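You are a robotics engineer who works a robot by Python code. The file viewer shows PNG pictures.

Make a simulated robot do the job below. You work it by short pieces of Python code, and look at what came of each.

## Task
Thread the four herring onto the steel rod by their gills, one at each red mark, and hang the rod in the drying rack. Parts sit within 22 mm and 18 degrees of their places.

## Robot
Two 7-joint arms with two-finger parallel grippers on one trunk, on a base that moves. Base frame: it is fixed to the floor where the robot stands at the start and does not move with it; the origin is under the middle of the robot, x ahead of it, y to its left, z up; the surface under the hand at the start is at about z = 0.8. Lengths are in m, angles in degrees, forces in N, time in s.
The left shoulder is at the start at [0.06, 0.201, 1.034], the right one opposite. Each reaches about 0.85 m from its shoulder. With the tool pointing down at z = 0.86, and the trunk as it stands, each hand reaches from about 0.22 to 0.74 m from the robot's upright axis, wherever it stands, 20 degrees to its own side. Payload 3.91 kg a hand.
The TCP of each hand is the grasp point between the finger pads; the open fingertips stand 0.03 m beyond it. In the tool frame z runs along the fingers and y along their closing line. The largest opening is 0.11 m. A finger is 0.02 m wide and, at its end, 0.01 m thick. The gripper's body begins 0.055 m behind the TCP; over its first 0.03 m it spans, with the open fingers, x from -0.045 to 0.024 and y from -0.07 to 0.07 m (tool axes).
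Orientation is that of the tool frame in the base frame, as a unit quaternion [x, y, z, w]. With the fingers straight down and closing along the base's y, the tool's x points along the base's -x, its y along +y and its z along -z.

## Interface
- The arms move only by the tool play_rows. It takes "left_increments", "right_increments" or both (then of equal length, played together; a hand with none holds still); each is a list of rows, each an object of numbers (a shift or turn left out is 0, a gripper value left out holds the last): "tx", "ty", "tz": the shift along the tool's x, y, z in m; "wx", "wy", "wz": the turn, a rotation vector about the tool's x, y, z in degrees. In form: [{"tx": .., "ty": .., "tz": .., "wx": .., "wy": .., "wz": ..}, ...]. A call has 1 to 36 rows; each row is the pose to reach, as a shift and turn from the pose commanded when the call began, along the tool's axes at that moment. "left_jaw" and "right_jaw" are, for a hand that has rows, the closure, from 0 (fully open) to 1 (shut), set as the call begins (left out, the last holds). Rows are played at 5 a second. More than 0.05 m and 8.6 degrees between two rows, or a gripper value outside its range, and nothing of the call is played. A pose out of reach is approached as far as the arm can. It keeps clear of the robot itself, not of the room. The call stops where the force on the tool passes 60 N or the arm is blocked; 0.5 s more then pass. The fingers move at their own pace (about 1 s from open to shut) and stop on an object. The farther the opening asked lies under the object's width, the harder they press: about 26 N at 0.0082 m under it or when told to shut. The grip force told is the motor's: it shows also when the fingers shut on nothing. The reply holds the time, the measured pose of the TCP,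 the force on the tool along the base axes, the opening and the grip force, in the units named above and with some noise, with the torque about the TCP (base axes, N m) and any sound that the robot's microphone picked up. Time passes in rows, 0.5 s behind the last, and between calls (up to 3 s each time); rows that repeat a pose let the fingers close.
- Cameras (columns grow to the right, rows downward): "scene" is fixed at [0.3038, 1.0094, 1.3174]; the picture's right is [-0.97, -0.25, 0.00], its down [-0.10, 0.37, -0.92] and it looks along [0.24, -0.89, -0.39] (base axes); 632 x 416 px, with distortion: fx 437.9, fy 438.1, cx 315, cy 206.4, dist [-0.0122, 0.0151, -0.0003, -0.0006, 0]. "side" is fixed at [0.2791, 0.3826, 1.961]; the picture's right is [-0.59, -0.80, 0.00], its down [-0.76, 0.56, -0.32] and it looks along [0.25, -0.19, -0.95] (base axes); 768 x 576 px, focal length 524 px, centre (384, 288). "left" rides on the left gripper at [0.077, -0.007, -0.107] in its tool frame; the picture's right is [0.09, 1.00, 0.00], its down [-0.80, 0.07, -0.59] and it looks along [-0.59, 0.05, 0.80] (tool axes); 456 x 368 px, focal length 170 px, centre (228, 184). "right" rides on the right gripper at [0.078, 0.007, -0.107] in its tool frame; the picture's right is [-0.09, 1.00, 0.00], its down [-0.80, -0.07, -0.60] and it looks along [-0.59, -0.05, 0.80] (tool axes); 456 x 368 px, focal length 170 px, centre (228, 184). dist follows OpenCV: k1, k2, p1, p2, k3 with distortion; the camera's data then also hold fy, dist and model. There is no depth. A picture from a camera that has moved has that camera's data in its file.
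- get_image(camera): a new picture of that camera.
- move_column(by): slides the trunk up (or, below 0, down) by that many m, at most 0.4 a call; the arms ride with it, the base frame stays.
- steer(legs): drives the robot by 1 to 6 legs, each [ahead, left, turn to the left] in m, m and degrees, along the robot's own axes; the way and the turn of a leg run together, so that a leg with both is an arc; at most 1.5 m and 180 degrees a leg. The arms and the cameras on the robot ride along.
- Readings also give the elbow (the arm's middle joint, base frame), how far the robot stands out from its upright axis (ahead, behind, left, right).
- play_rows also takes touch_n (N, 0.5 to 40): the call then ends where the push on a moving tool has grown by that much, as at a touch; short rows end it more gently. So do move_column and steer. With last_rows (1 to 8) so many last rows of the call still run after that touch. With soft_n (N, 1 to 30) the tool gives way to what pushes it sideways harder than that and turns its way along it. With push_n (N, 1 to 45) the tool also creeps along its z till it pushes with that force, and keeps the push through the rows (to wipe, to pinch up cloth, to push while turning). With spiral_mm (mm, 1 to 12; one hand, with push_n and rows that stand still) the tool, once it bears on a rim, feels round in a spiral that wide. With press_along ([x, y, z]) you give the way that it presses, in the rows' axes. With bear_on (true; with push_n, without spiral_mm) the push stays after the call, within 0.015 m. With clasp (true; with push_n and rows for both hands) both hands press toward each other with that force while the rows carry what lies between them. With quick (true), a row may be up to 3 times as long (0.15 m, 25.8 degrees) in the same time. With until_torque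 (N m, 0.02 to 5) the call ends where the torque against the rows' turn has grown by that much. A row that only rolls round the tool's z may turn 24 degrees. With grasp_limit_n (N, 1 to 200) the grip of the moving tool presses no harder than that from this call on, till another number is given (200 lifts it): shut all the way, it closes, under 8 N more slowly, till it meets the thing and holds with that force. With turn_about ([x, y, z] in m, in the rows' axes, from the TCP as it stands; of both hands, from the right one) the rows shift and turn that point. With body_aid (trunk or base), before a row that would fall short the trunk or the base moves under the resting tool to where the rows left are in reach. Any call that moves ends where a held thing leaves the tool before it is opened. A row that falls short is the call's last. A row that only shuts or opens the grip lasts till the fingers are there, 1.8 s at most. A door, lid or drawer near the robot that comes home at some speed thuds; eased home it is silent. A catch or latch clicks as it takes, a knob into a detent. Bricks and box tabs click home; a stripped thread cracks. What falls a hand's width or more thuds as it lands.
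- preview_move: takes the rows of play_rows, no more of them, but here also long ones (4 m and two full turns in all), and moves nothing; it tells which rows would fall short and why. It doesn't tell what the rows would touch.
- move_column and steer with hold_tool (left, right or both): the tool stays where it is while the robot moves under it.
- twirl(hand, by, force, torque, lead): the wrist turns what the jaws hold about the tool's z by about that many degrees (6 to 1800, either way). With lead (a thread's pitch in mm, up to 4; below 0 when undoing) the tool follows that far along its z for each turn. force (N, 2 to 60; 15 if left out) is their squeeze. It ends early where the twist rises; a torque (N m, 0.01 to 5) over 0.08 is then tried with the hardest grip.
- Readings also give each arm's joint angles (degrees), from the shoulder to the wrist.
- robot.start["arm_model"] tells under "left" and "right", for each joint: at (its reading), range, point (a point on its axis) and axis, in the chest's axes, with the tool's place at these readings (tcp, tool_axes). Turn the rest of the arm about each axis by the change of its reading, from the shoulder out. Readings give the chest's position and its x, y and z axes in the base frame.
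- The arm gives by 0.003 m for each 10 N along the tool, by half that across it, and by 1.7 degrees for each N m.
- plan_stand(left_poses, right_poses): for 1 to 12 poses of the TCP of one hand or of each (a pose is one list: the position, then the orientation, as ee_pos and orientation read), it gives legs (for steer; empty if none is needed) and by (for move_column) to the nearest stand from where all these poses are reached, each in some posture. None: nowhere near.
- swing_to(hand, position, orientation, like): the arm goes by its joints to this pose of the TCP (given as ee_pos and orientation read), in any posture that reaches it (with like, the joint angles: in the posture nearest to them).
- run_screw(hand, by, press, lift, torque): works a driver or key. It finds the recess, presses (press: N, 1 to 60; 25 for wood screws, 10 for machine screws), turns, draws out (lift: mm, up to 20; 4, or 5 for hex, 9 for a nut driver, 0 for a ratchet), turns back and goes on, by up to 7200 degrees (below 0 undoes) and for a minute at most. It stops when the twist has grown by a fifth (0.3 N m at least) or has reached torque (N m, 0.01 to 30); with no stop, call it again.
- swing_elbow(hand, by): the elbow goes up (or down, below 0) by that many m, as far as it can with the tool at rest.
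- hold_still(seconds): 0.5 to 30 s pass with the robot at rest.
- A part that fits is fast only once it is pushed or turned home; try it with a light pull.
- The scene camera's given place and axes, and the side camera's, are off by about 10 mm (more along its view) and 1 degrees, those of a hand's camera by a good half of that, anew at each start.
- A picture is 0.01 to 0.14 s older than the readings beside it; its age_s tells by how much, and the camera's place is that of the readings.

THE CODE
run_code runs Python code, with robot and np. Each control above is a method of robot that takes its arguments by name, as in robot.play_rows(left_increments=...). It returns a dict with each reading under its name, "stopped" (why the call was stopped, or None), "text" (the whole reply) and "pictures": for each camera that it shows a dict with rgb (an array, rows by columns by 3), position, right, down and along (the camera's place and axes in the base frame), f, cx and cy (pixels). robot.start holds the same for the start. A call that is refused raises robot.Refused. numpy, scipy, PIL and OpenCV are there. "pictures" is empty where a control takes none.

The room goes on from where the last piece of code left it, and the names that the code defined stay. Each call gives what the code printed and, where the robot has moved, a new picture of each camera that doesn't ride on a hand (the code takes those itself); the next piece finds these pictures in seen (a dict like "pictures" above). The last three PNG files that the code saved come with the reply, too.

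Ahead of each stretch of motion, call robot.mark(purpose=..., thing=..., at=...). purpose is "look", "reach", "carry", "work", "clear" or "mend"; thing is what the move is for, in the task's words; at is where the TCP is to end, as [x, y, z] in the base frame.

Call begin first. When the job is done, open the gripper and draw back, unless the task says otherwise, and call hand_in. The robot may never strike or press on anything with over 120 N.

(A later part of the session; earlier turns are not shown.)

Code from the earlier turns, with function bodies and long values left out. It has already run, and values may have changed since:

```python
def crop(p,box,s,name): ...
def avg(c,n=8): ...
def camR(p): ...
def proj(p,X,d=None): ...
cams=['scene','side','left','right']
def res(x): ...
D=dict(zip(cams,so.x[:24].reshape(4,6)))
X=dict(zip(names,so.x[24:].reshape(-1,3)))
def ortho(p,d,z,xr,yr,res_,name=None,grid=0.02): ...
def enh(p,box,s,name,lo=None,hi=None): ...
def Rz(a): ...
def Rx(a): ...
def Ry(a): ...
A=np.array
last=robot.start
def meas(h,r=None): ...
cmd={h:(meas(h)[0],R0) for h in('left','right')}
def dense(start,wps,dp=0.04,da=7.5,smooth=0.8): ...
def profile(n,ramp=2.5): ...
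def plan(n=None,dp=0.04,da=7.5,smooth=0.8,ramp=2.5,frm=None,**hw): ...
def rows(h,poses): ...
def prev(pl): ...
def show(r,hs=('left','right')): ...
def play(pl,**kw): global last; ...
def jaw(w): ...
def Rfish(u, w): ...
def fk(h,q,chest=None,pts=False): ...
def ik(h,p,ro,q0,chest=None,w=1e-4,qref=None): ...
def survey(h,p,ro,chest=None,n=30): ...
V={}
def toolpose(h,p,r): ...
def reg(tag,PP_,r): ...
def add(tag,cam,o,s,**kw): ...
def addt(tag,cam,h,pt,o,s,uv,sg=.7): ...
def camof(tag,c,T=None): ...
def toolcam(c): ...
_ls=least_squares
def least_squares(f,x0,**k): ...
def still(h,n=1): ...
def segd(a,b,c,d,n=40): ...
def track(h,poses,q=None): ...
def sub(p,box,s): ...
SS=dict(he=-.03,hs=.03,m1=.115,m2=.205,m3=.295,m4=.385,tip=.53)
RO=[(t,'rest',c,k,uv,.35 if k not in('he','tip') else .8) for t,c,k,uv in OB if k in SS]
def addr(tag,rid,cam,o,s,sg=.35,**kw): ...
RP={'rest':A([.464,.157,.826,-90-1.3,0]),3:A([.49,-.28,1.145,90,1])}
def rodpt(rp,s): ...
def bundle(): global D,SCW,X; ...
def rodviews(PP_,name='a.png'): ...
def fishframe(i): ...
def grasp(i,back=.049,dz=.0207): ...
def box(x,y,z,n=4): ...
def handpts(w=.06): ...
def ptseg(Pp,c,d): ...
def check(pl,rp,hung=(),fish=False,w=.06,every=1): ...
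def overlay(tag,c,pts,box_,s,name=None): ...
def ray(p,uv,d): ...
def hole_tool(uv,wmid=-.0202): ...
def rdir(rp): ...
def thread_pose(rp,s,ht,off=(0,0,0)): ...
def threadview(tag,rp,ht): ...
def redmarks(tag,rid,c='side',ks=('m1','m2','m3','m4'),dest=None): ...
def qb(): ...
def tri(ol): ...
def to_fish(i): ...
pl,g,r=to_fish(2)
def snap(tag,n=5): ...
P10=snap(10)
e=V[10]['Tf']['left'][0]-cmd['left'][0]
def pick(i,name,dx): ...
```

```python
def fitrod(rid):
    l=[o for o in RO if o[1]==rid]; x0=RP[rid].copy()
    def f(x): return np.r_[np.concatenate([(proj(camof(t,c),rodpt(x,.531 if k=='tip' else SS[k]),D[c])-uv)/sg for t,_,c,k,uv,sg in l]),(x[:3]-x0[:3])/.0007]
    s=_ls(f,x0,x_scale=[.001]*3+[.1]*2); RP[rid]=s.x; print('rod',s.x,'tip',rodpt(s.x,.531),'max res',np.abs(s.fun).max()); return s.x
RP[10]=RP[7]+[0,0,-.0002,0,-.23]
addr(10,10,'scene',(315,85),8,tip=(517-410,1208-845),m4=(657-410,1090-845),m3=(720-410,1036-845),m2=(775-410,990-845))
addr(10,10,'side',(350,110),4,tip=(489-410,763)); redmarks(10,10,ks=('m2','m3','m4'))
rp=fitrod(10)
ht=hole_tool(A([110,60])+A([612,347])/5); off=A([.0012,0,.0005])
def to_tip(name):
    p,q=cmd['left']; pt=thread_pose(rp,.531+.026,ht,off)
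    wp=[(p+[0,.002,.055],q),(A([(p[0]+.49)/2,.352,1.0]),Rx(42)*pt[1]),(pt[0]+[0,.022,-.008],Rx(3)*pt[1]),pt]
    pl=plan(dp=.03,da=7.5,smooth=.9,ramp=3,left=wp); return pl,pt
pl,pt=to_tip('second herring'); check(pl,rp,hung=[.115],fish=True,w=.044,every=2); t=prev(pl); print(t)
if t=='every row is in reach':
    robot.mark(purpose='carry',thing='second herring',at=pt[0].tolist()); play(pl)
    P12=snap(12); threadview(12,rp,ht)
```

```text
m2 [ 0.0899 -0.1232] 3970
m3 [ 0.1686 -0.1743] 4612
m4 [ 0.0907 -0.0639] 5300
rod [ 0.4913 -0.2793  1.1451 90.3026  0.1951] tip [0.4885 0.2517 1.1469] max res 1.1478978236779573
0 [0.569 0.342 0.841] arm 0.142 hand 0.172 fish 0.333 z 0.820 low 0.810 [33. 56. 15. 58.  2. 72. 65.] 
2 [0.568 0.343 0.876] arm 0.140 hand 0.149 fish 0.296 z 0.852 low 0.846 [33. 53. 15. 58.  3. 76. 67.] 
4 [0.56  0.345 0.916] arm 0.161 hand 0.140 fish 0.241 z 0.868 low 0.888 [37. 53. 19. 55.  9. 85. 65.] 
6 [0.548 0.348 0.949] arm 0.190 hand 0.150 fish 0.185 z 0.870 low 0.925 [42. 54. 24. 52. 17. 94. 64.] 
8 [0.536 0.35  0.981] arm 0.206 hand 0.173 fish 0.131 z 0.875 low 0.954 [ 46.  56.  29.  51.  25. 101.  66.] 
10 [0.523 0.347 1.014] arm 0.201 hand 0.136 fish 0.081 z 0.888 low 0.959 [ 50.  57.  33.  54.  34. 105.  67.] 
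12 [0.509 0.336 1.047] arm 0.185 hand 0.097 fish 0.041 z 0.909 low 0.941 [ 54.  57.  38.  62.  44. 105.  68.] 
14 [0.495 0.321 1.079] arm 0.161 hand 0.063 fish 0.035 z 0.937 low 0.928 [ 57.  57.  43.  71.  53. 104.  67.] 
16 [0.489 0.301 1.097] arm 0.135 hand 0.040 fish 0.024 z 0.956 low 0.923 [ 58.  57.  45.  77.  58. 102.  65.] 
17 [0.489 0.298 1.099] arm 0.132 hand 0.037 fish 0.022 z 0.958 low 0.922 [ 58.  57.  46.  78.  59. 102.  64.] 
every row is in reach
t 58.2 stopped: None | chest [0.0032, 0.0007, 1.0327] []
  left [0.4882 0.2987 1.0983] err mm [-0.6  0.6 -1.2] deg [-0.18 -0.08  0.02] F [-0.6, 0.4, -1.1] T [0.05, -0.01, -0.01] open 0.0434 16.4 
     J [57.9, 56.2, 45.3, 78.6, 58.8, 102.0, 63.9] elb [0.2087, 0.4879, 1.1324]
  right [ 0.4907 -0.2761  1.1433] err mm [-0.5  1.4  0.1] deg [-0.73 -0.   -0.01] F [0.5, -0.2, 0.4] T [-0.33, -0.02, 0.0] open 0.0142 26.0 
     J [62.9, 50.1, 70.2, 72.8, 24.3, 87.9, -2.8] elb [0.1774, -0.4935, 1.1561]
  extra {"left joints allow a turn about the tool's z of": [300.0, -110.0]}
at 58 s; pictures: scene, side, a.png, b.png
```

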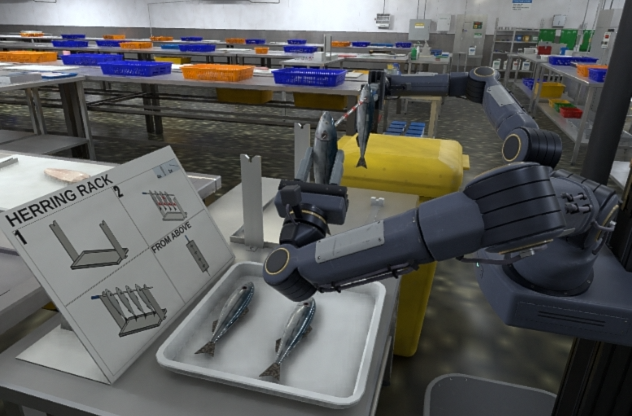

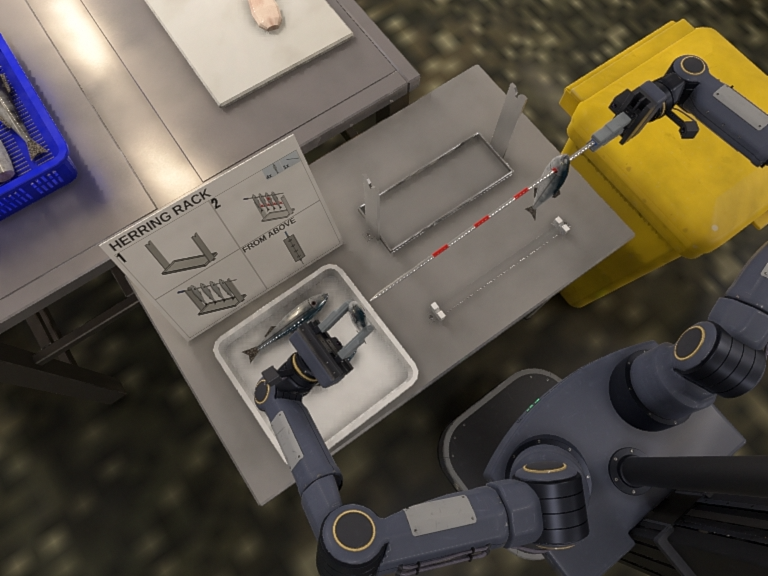

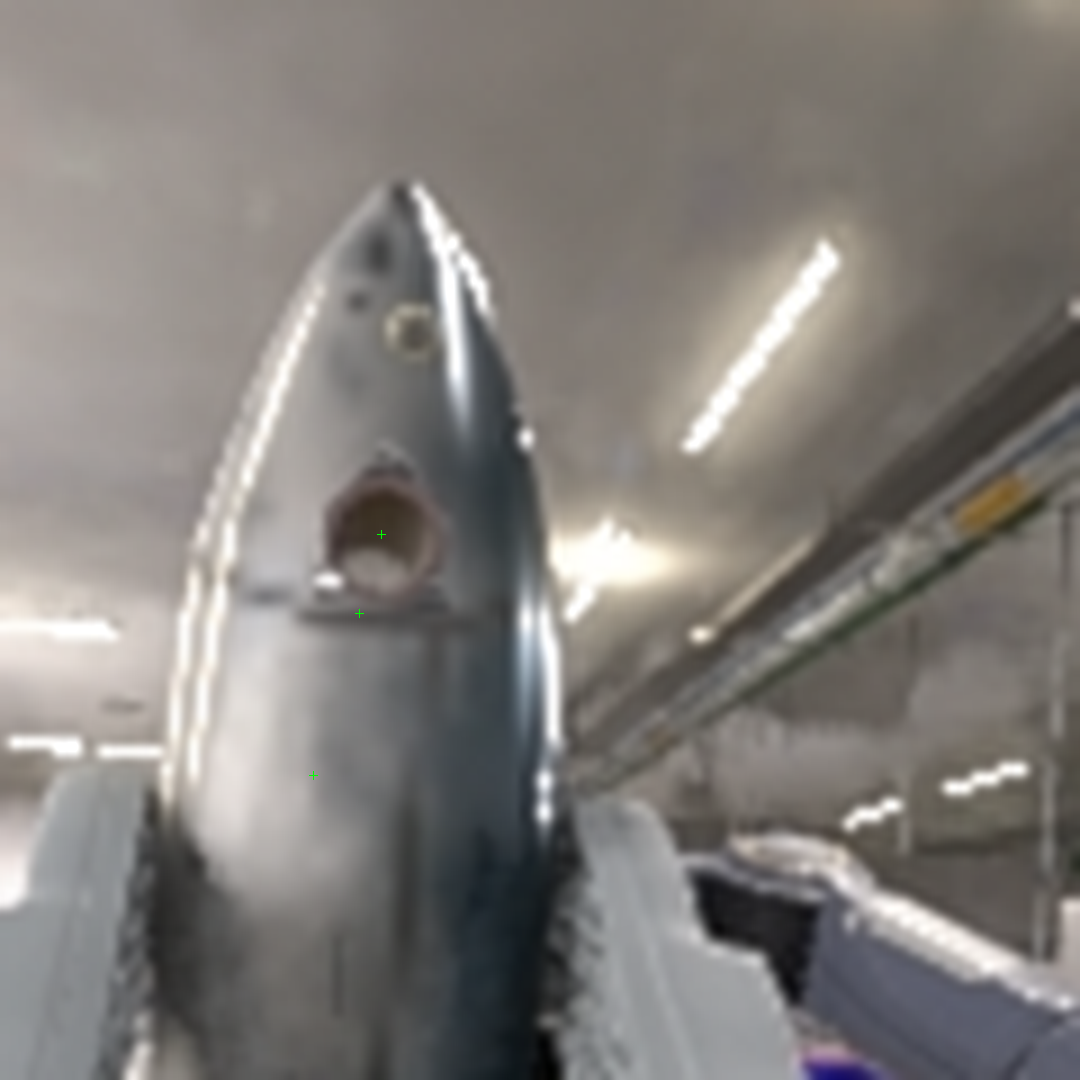

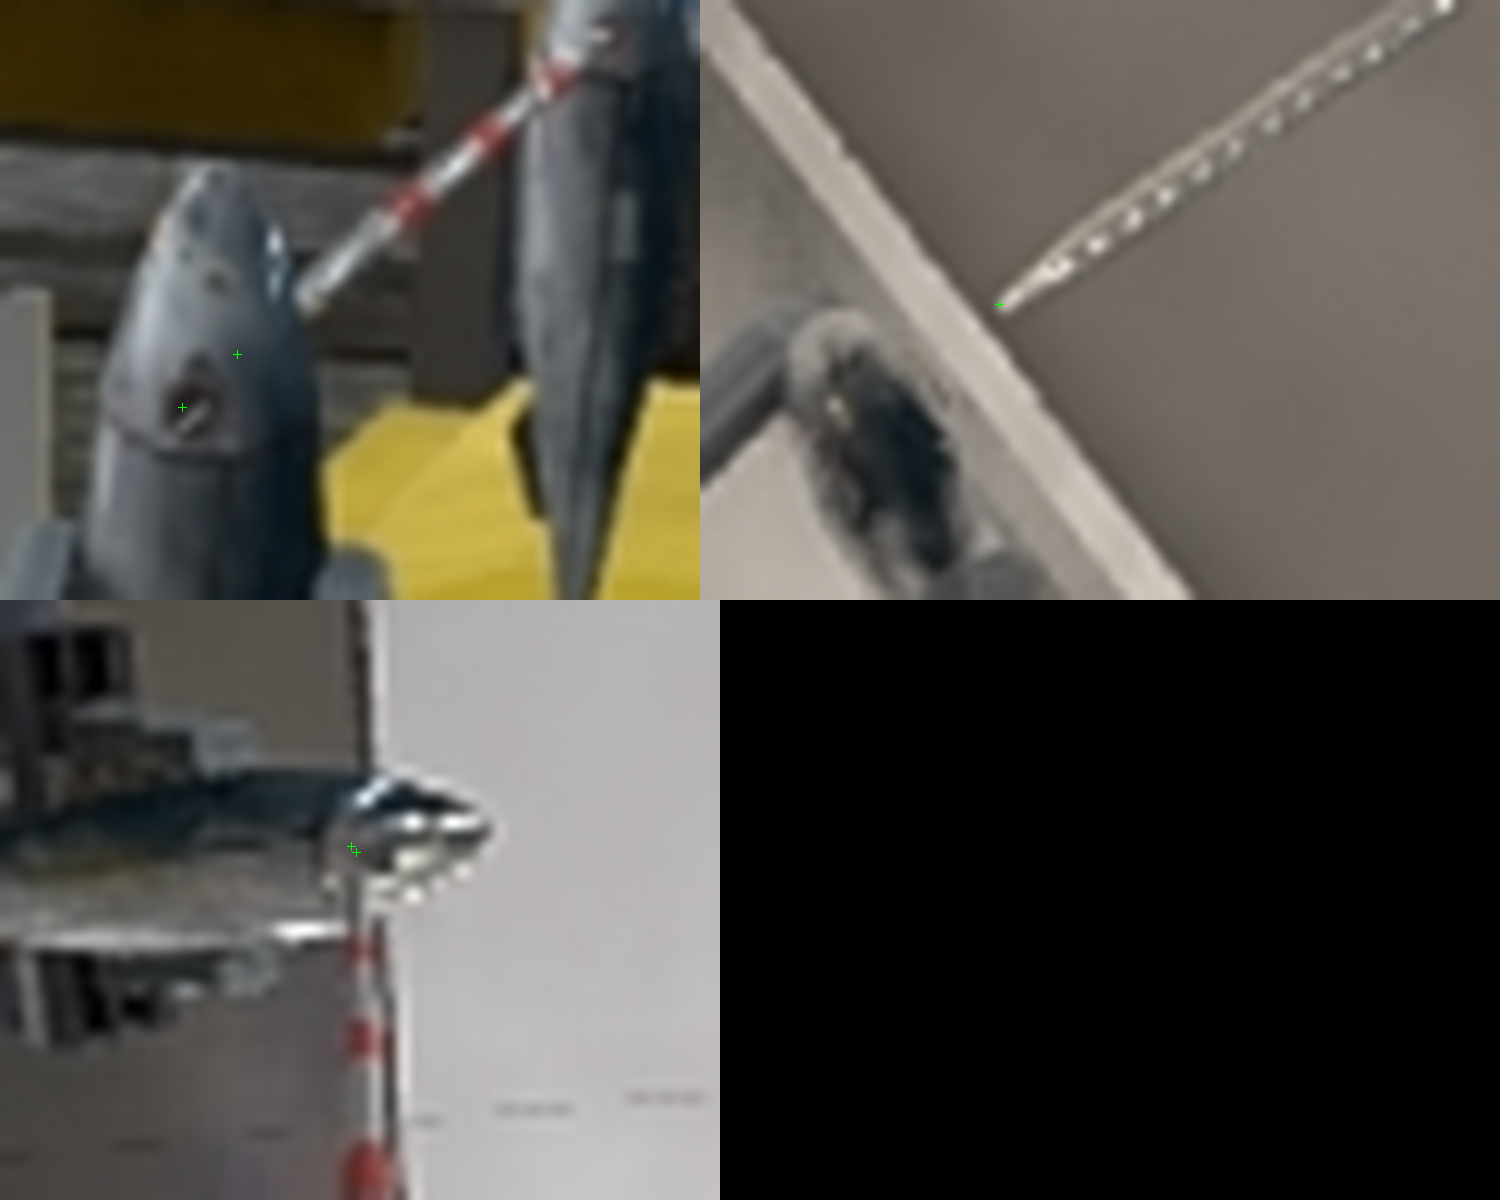

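```python
def thread(name,s,dz=0):
    end=thread_pose(rp,s,ht,off+[0,0,dz]); T0=A(last['right_wrist_torque'])
    robot.mark(purpose='work',thing=name,at=end[0].tolist())
    play(plan(dp=.005,ramp=1,left=[thread_pose(rp,.531-.022,ht,off)]),touch_n=3)
    if last['stopped'] or last['left_contact_force'][1]>1.8 or np.abs(A(last['right_wrist_torque'])-T0).max()>.25: print('HALT'); return
    play(plan(dp=.02,ramp=3,left=[thread_pose(rp,s+.03,ht,off),end]))
off=A([.0018,0,.0008])
thread('second herring',.205,-.0008)
P13=snap(13,3); crop(P13['left'],(100,0,356,230),4,'a.png'); rodviews(P13,'b.png')
```

```text
t 60.7 stopped: None | chest [0.0032, 0.0006, 1.0327] []
  left [0.4896 0.2497 1.1008] err mm [-0.  -0.4  1.2] deg [ 0.   -0.26  0.02] F [0.1, -0.3, -1.0] T [0.01, 0.0, 0.01] open 0.0434 15.7 
     J [55.0, 55.5, 45.8, 84.8, 59.9, 96.1, 58.7] elb [0.2183, 0.479, 1.1341]
  right [ 0.4906 -0.2763  1.1433] err mm [-0.6  1.2  0.1] deg [-0.73 -0.   -0.01] F [-0.2, -0.1, 0.0] T [-0.42, 0.02, -0.01] open 0.0142 25.9 
     J [62.9, 50.1, 70.2, 72.8, 24.3, 87.9, -2.8] elb [0.1774, -0.4935, 1.1561]
  extra {"left joints allow a turn about the tool's z of": [290.0, -120.0]}
t 65.4 stopped: None | chest [0.0016, -0.0003, 1.0335] []
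  left [ 0.4892 -0.054   1.0971] err mm [-2.  -0.1 -0.7] deg [ 0.07 -0.04  0.13] F [0.3, 1.0, -1.6] T [0.02, -0.02, 0.01] open 0.0434 16.0 
     J [25.3, 69.8, 50.6, 95.2, 73.2, 62.6, 29.8] elb [0.3478, 0.3684, 1.0965]
  right [ 0.4916 -0.2748  1.1438] err mm [0.4 2.7 0.6] deg [-0.65 -0.   -0.01] F [0.7, 1.1, 0.4] T [-0.39, 0.02, -0.03] open 0.0142 26.1 
     J [63.0, 50.0, 70.2, 72.8, 24.3, 87.9, -2.8] elb [0.1774, -0.4935, 1.1561]
  extra {"left joints allow a turn about the tool's z of": [260.0, -140.0]}
at 65 s; pictures: scene, side, a.png, b.png
```

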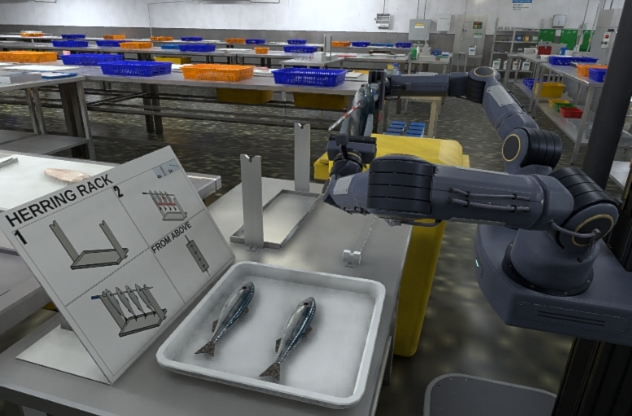

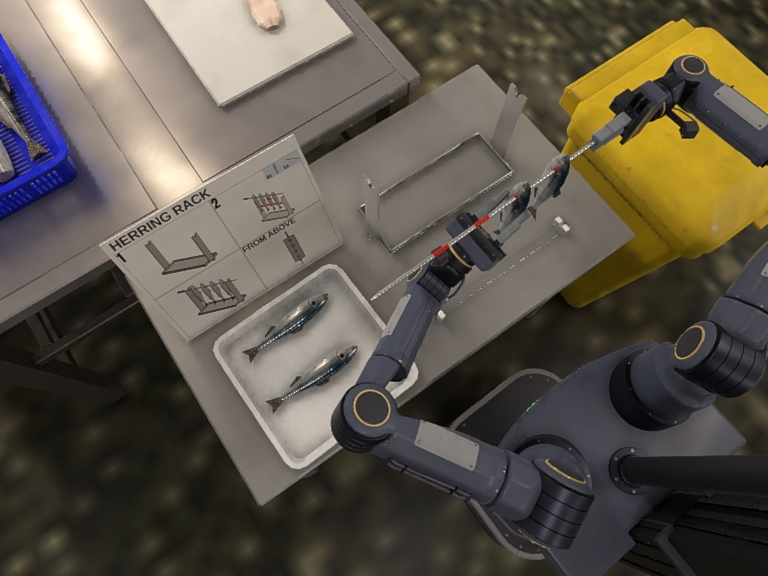

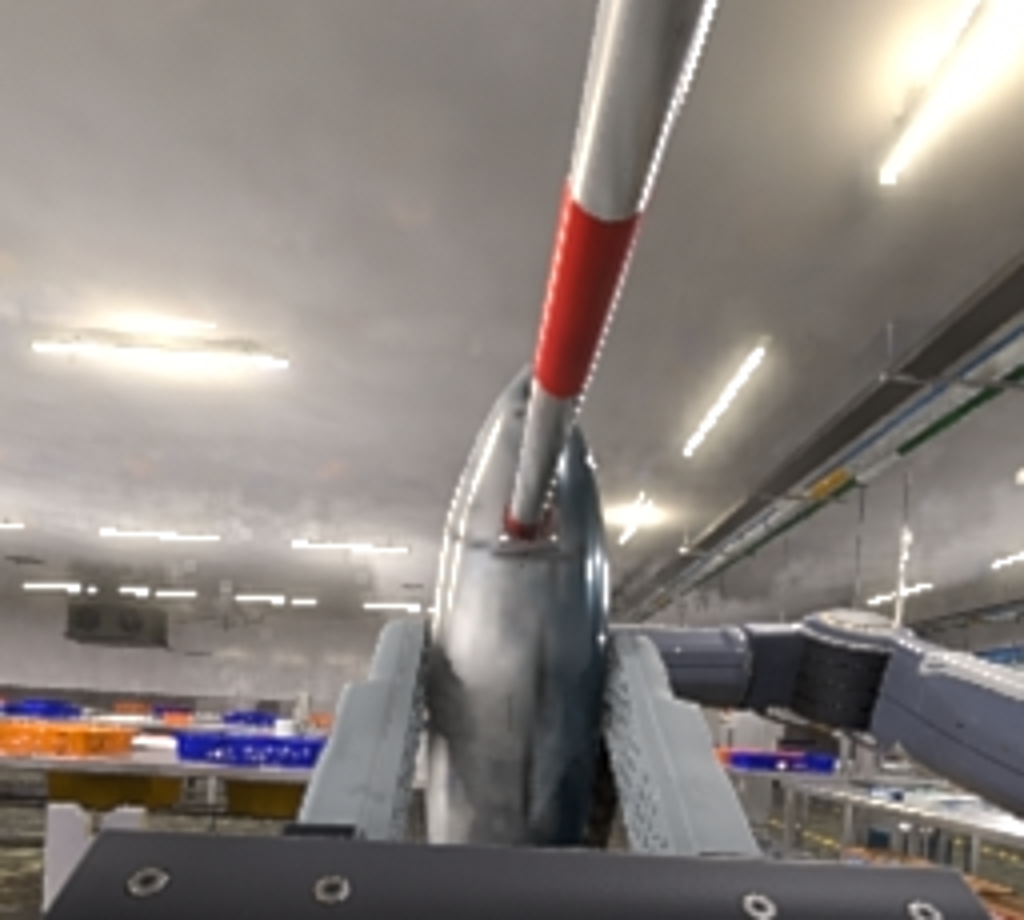

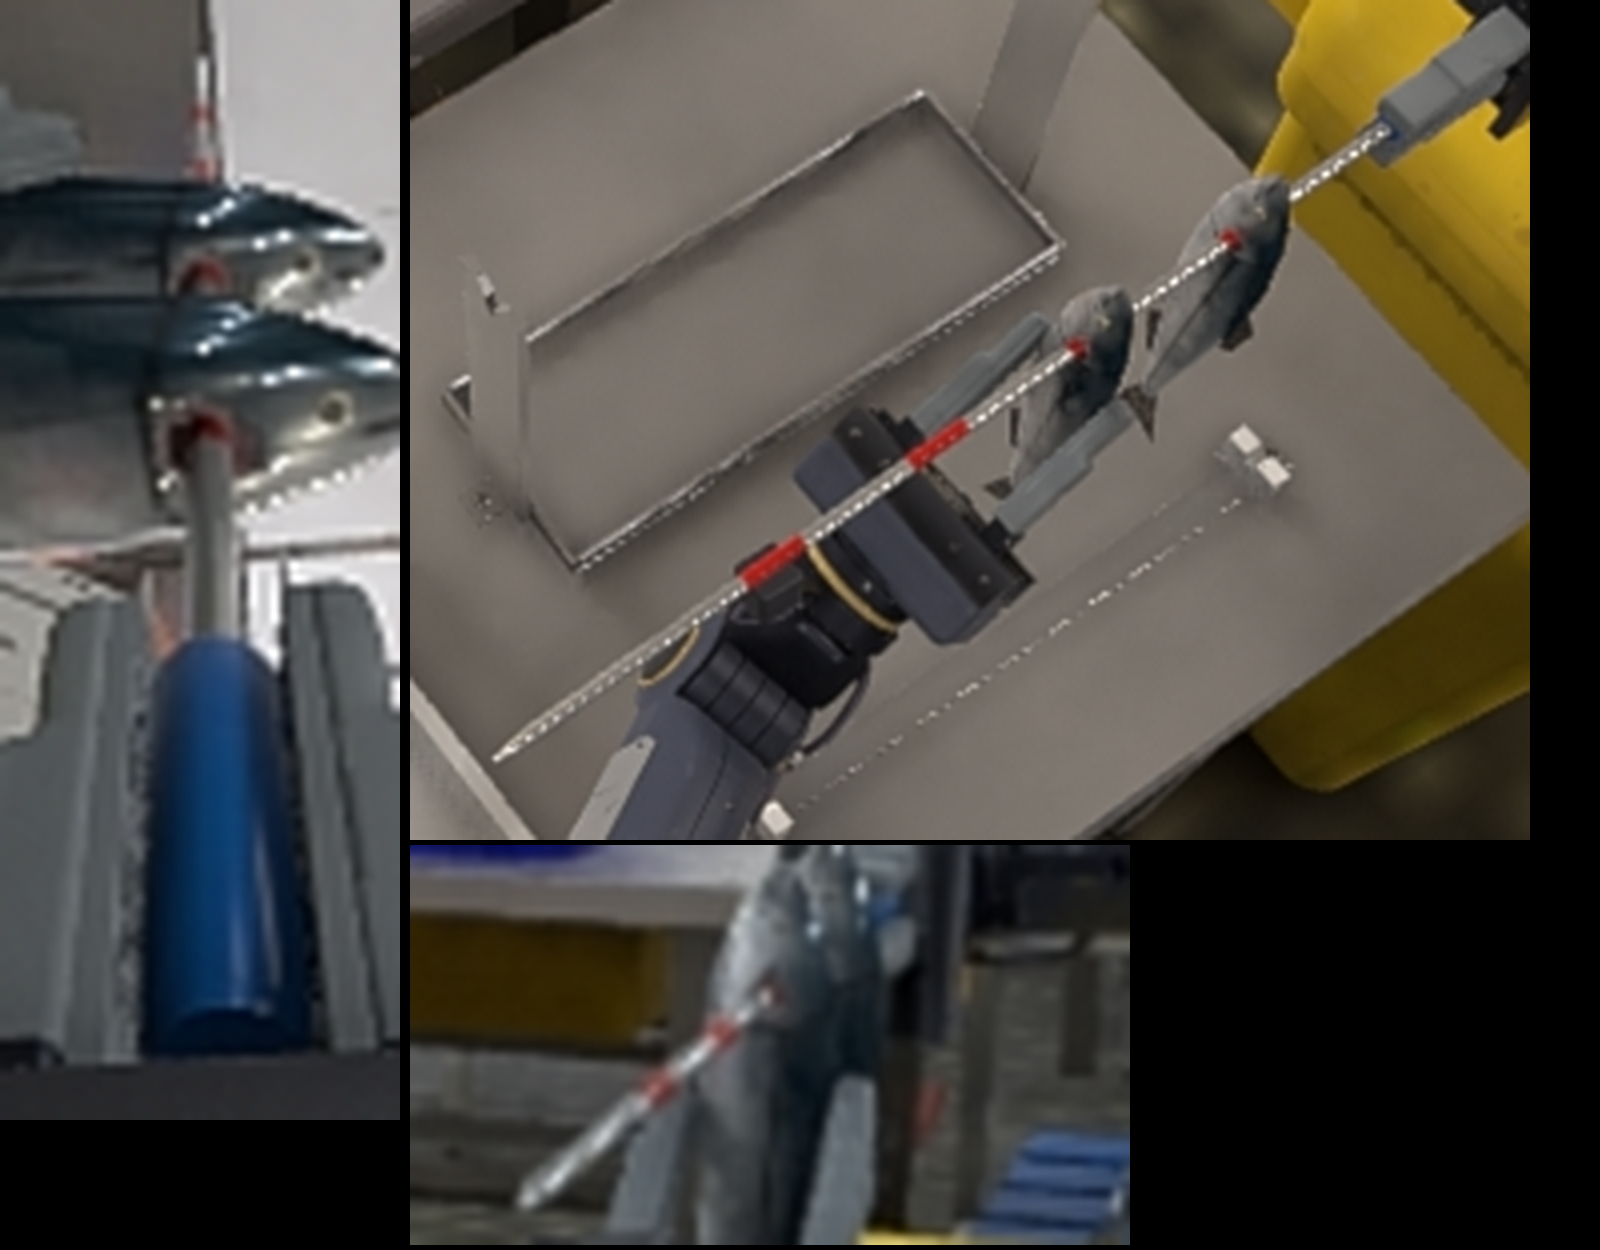

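```python
robot.mark(purpose='clear',thing='second herring',at=(cmd['left'][0]+[0,.06,-.005]).tolist())
play(still('left'),left_jaw=jaw(.06))
pl,g,r=to_fish(1); check(pl,rp,hung=[.115,.205],w=.06,every=3); t=prev({'left':pl['left']+[(g+[.003,0,0],r)]}); print(t)
if t=='every row is in reach' and last['right_opening']<.0146:
    robot.mark(purpose='reach',thing='third herring',at=g.tolist()); play(pl)
    P14=snap(14); overlay(14,'left',[X[k] for k in ['g1','g3','n1','n3']],(110,60,350,230),5,'a.png'); rodviews(P14,'b.png')
    print(V[14]['T']['left'][0]-cmd['left'][0])
```

```text
t 66.2 stopped: None | chest [0.0016, -0.0003, 1.0335] []
  left [ 0.489  -0.0538  1.0974] err mm [-2.2  0.1 -0.4] deg [ 0.07 -0.04  0.13] F [1.4, 0.2, -0.2] T [0.01, 0.02, 0.03] open 0.0601 0.0 
     J [25.3, 69.7, 50.6, 95.3, 73.2, 62.6, 29.9] elb [0.3471, 0.3687, 1.0979]
  right [ 0.4916 -0.2748  1.1436] err mm [0.4 2.7 0.4] deg [-1.14 -0.09  0.07] F [-0.4, 0.4, -0.4] T [-0.67, 0.0, -0.01] open 0.0142 25.8 
     J [62.9, 49.8, 70.1, 72.7, 24.1, 88.0, -2.8] elb [0.1778, -0.4935, 1.1614]
  extra {'left_mean force': [-0.28, -0.19, -0.31], 'right_mean force': [0.41, -0.15, 0.12], "left joints allow a turn about the tool's z of": [260.0, -140.0]}
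0 [ 0.491 -0.048  1.097] arm 0.062 hand 0.014  low 0.920 [26. 70. 50. 95. 73. 64. 31.] 
3 [0.493 0.042 1.085] arm 0.077 hand 0.027  low 0.913 [36. 64. 47. 96. 66. 72. 39.] 
6 [0.499 0.154 1.063] arm 0.092 hand 0.053  low 0.906 [46. 58. 42. 89. 58. 85. 49.] 
9 [0.522 0.242 1.033] arm 0.129 hand 0.093  low 0.925 [47. 56. 35. 73. 47. 93. 60.] 
12 [0.558 0.31  0.996] arm 0.182 hand 0.145  low 0.960 [ 42.  58.  27.  51.  34. 100.  67.] 
15 [0.595 0.345 0.951] arm 0.162 hand 0.169  low 0.927 [ 35.  63.  18.  34.  21. 100.  69.] 
18 [0.631 0.361 0.903] arm 0.122 hand 0.189  low 0.874 [27. 67. 10. 25. 10. 95. 70.] 
20 [0.639 0.364 0.892] arm 0.113 hand 0.194  low 0.861 [26. 68.  8. 23.  8. 93. 71.] 
every row is in reach
t 71.6 stopped: None | chest [0.0032, -0.0001, 1.0343] []
  left [0.6384 0.3644 0.8918] err mm [-0.8  0.3  0. ] deg [0.07 0.15 0.2 ] F [0.2, -1.1, -0.7] T [0.02, 0.0, 0.03] open 0.0601 0.0 
     J [25.8, 66.8, 8.4, 25.5, 6.7, 91.7, 71.0] elb [0.3387, 0.3771, 1.1107]
  right [ 0.4912 -0.2753  1.1435] err mm [0.  2.2 0.3] deg [-1.14 -0.09  0.07] F [0.1, -0.3, -0.6] T [-0.6, 0.01, 0.0] open 0.0142 26.0 
     J [63.0, 49.9, 70.1, 72.9, 24.0, 87.9, -2.9] elb [0.1774, -0.4915, 1.1592]
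  extra {"left joints allow a turn about the tool's z of": [250.0, -100.0]}
[-0.0006  0.      0.0002]
at 72 s; pictures: scene, side, a.png, b.png
```

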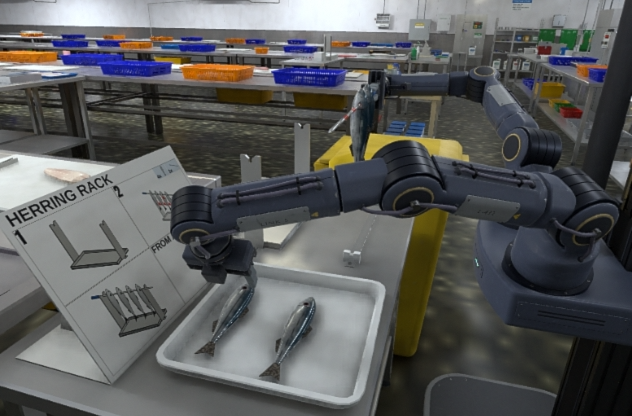

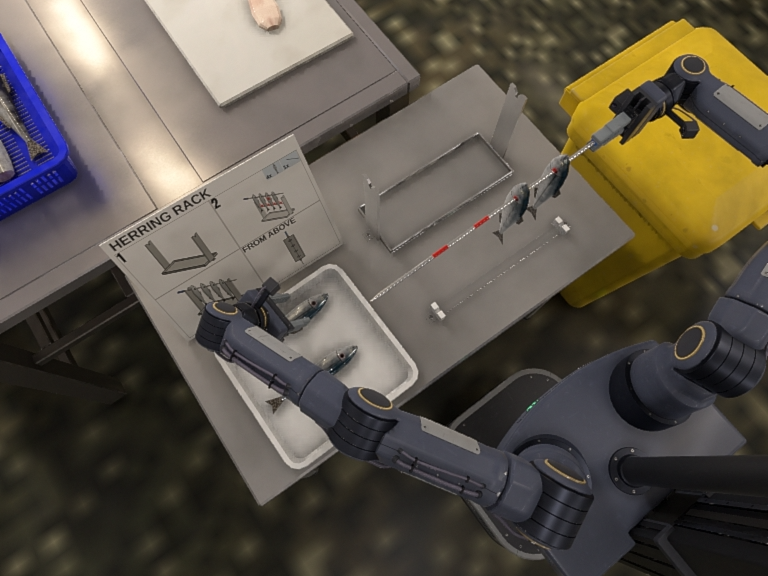

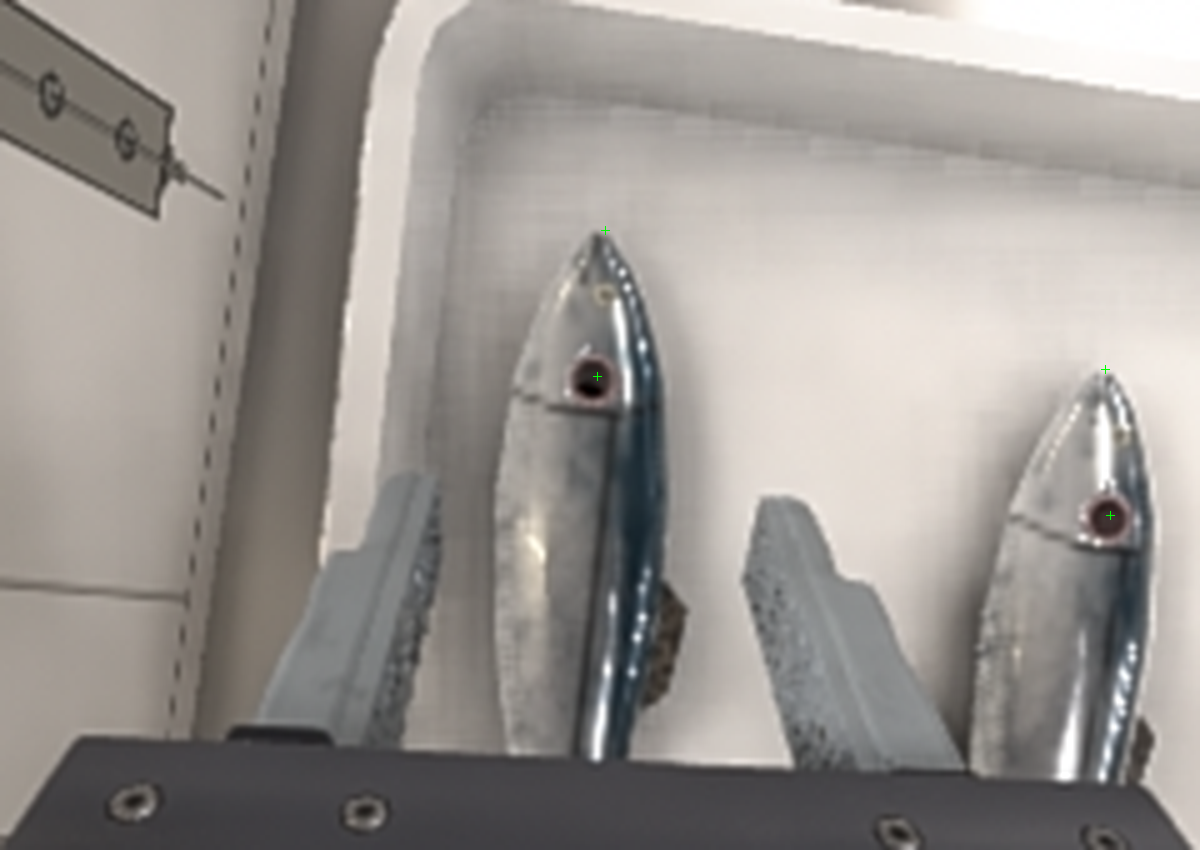

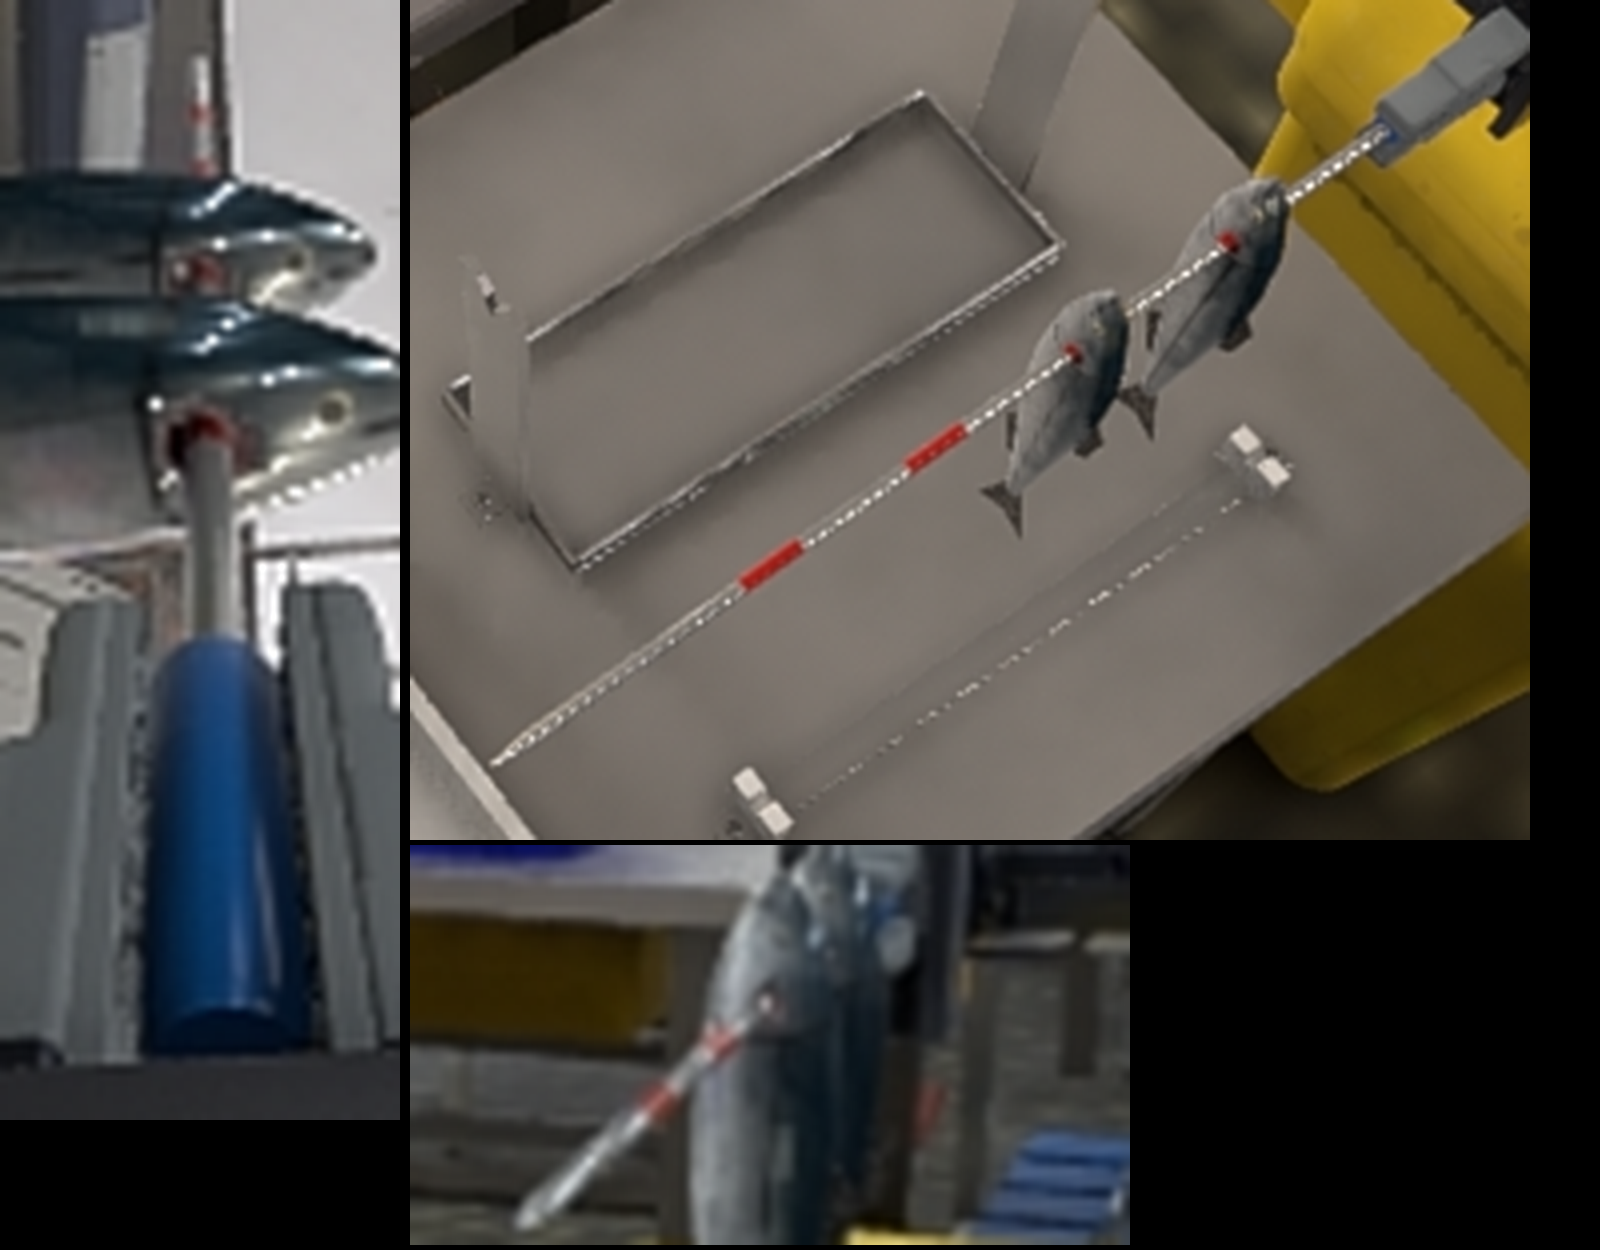

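```python
def pick(i,name,dx,**kw):
    g,r=grasp(i); g=g+[dx,0,-.0003]
    robot.mark(purpose='reach',thing=name,at=g.tolist())
    play(plan(dp=.013,left=[(g+[0,0,.028],r),(g,r)]),**kw)
    if not last['stopped'] and np.linalg.norm(last['left_contact_force'])<3.5:
        play(still('left'),left_jaw=1,grasp_limit_n=20)
pick(1,'third herring',.001,left_jaw=jaw(.052))
P15=snap(15,3); overlay(15,'left',[X[k] for k in ['g1','g3','n1']],(110,60,350,230),5,'a.png')
RP[14]=RP[10]+[0,0,-.0002,0,-.42]
addr(14,14,'scene',(315,85),8,tip=(517-410,1227-845),m4=(657-410,1103-845),m3=(719-410,1044-845))
addr(14,14,'side',(350,110),4,tip=(489-410,766)); redmarks(14,14,ks=('m3','m4'))
rp=fitrod(14)
```

```text
t 73.2 stopped: None | chest [0.0032, 0.0, 1.0343] []
  left [0.639  0.3569 0.8353] err mm [-1.2  0.8 -1.2] deg [0.07 0.15 0.2 ] F [0.0, 0.4, 0.1] T [0.02, -0.03, -0.01] open 0.0537 0.1 
     J [26.8, 71.2, 8.0, 26.9, 6.7, 86.4, 68.7] elb [0.3455, 0.3755, 1.0871]
  right [ 0.4912 -0.2753  1.1435] err mm [0.  2.2 0.3] deg [-1.14 -0.09  0.07] F [-0.9, -0.3, 0.0] T [-0.61, -0.02, -0.01] open 0.0142 25.6 
     J [63.0, 49.9, 70.1, 72.9, 24.0, 87.9, -2.9] elb [0.1787, -0.4905, 1.1598]
  extra {"left joints allow a turn about the tool's z of": [250.0, -110.0]}
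t 74.6 stopped: None | chest [0.0031, 0.0, 1.0343] []
  left [0.6387 0.3568 0.8354] err mm [-1.5  0.7 -1.1] deg [ 0.01 -0.14  0.12] F [0.0, 0.2, 0.0] T [0.02, -0.01, -0.02] open 0.0432 16.5 
     J [26.9, 70.8, 8.2, 27.7, 6.8, 85.8, 68.4] elb [0.3443, 0.3763, 1.0894]
  right [ 0.4912 -0.2753  1.1435] err mm [0.  2.2 0.3] deg [-1.14 -0.09  0.07] F [0.1, -0.1, -0.3] T [-0.63, -0.02, 0.03] open 0.0142 25.9 
     J [63.0, 49.9, 70.1, 72.9, 24.0, 87.9, -2.9] elb [0.1787, -0.4905, 1.1598]
  extra {'left_mean force': [0.17, 0.03, 0.0], 'right_mean force': [0.04, 0.08, -0.35], "left joints allow a turn about the tool's z of": [250.0, -110.0]}
m3 [ 0.125  -0.1052] 4558
m4 [0.0499 0.0646] 5402
rod [ 0.4911 -0.2792  1.1451 90.2847 -0.2476] tip [0.4885 0.2518 1.1428] max res 1.0954074370082318
at 75 s; pictures: scene, side, a.png
```

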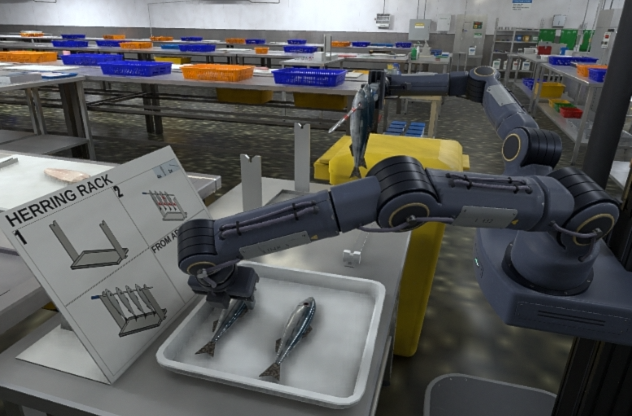

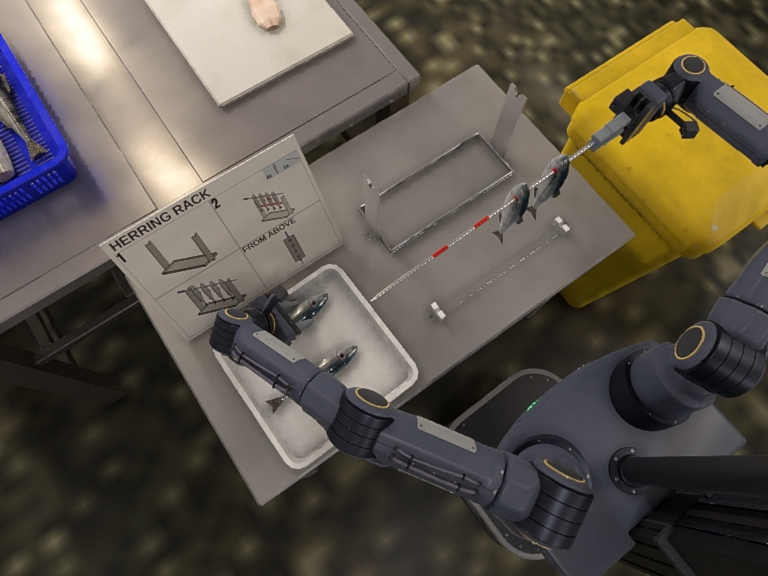

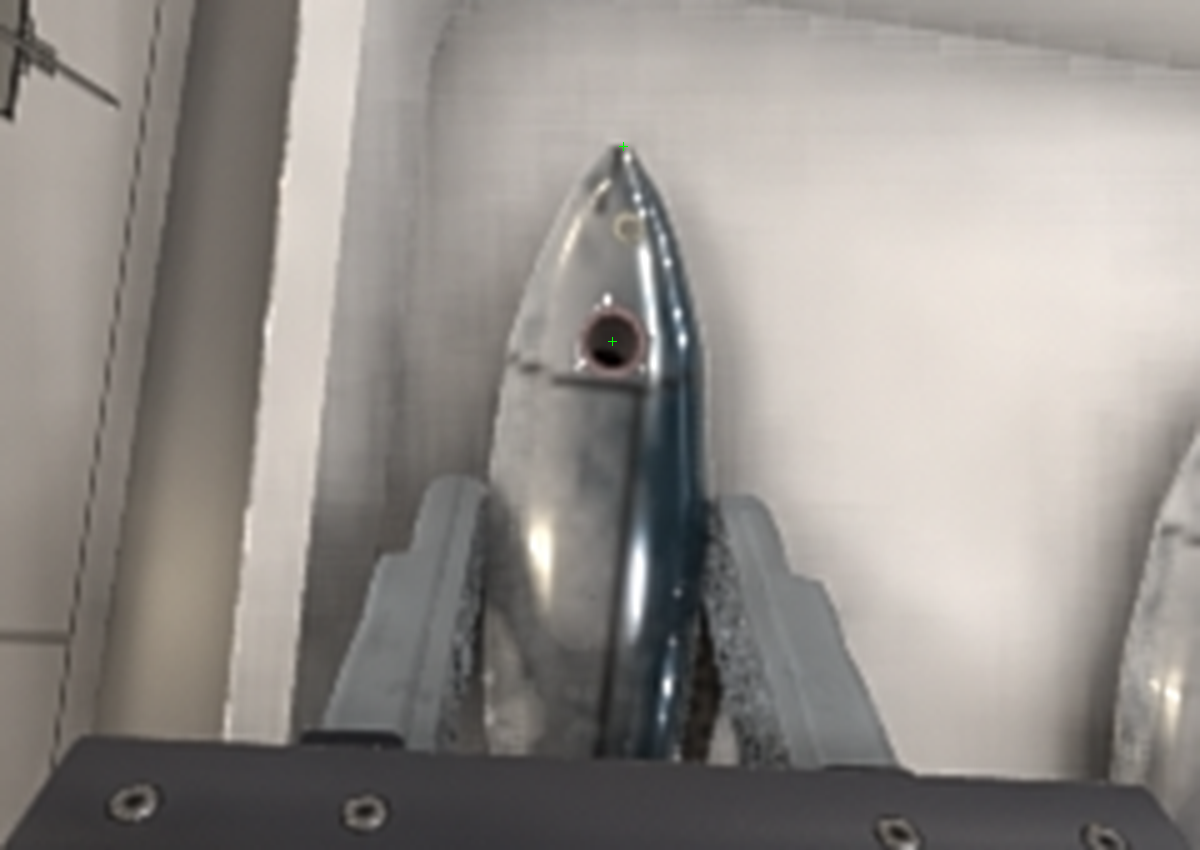

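```python
ht=hole_tool(A([110,60])+A([612,341])/5); off=A([.0014,0,.0006])
pl,pt=to_tip('third herring'); check(pl,rp,hung=[.115,.205],fish=True,w=.044,every=3); t=prev(pl); print(t)
if t=='every row is in reach':
    robot.mark(purpose='carry',thing='third herring',at=pt[0].tolist()); play(pl)
    P16=snap(16); threadview(16,rp,ht)
```

```text
0 [0.64  0.356 0.841] arm 0.119 hand 0.215 fish 0.355 z 0.820 low 0.811 [27. 71.  8. 26.  7. 87. 69.] 
3 [0.632 0.357 0.899] arm 0.122 hand 0.188 fish 0.293 z 0.865 low 0.869 [28. 67. 11. 26. 10. 93. 70.] 
6 [0.601 0.355 0.949] arm 0.163 hand 0.179 fish 0.206 z 0.869 low 0.925 [ 35.  65.  19.  29.  20. 103.  70.] 
9 [0.567 0.351 0.997] arm 0.201 hand 0.157 fish 0.122 z 0.880 low 0.961 [ 42.  63.  27.  38.  33. 108.  71.] 
12 [0.526 0.336 1.044] arm 0.187 hand 0.096 fish 0.051 z 0.905 low 0.937 [ 51.  59.  35.  56.  46. 107.  69.] 
15 [0.493 0.31  1.086] arm 0.146 hand 0.049 fish 0.030 z 0.944 low 0.918 [ 56.  57.  41.  74.  58. 105.  65.] 
17 [0.489 0.298 1.094] arm 0.132 hand 0.038 fish 0.022 z 0.953 low 0.916 [ 57.  56.  43.  78.  60. 103.  63.] 
every row is in reach
t 78.7 stopped: None | chest [0.0028, 0.0002, 1.034] []
  left [0.489  0.2979 1.0937] err mm [ 0.1  0.1 -0.3] deg [0.15 0.03 0.01] F [0.8, -0.1, -0.8] T [0.03, -0.01, 0.0] open 0.0432 15.7 
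     J [57.1, 56.4, 43.8, 78.3, 59.4, 102.6, 63.3] elb [0.2162, 0.4864, 1.1274]
  right [ 0.4916 -0.2752  1.1435] err mm [0.4 2.3 0.3] deg [-1.14 -0.09  0.07] F [0.1, -0.5, -0.4] T [-0.62, 0.01, -0.03] open 0.0142 25.8 
     J [62.8, 50.0, 70.1, 72.6, 24.0, 88.0, -2.8] elb [0.1789, -0.4938, 1.1572]
  extra {"left joints allow a turn about the tool's z of": [300.0, -110.0]}
at 79 s; pictures: scene, side, a.png, b.png
```

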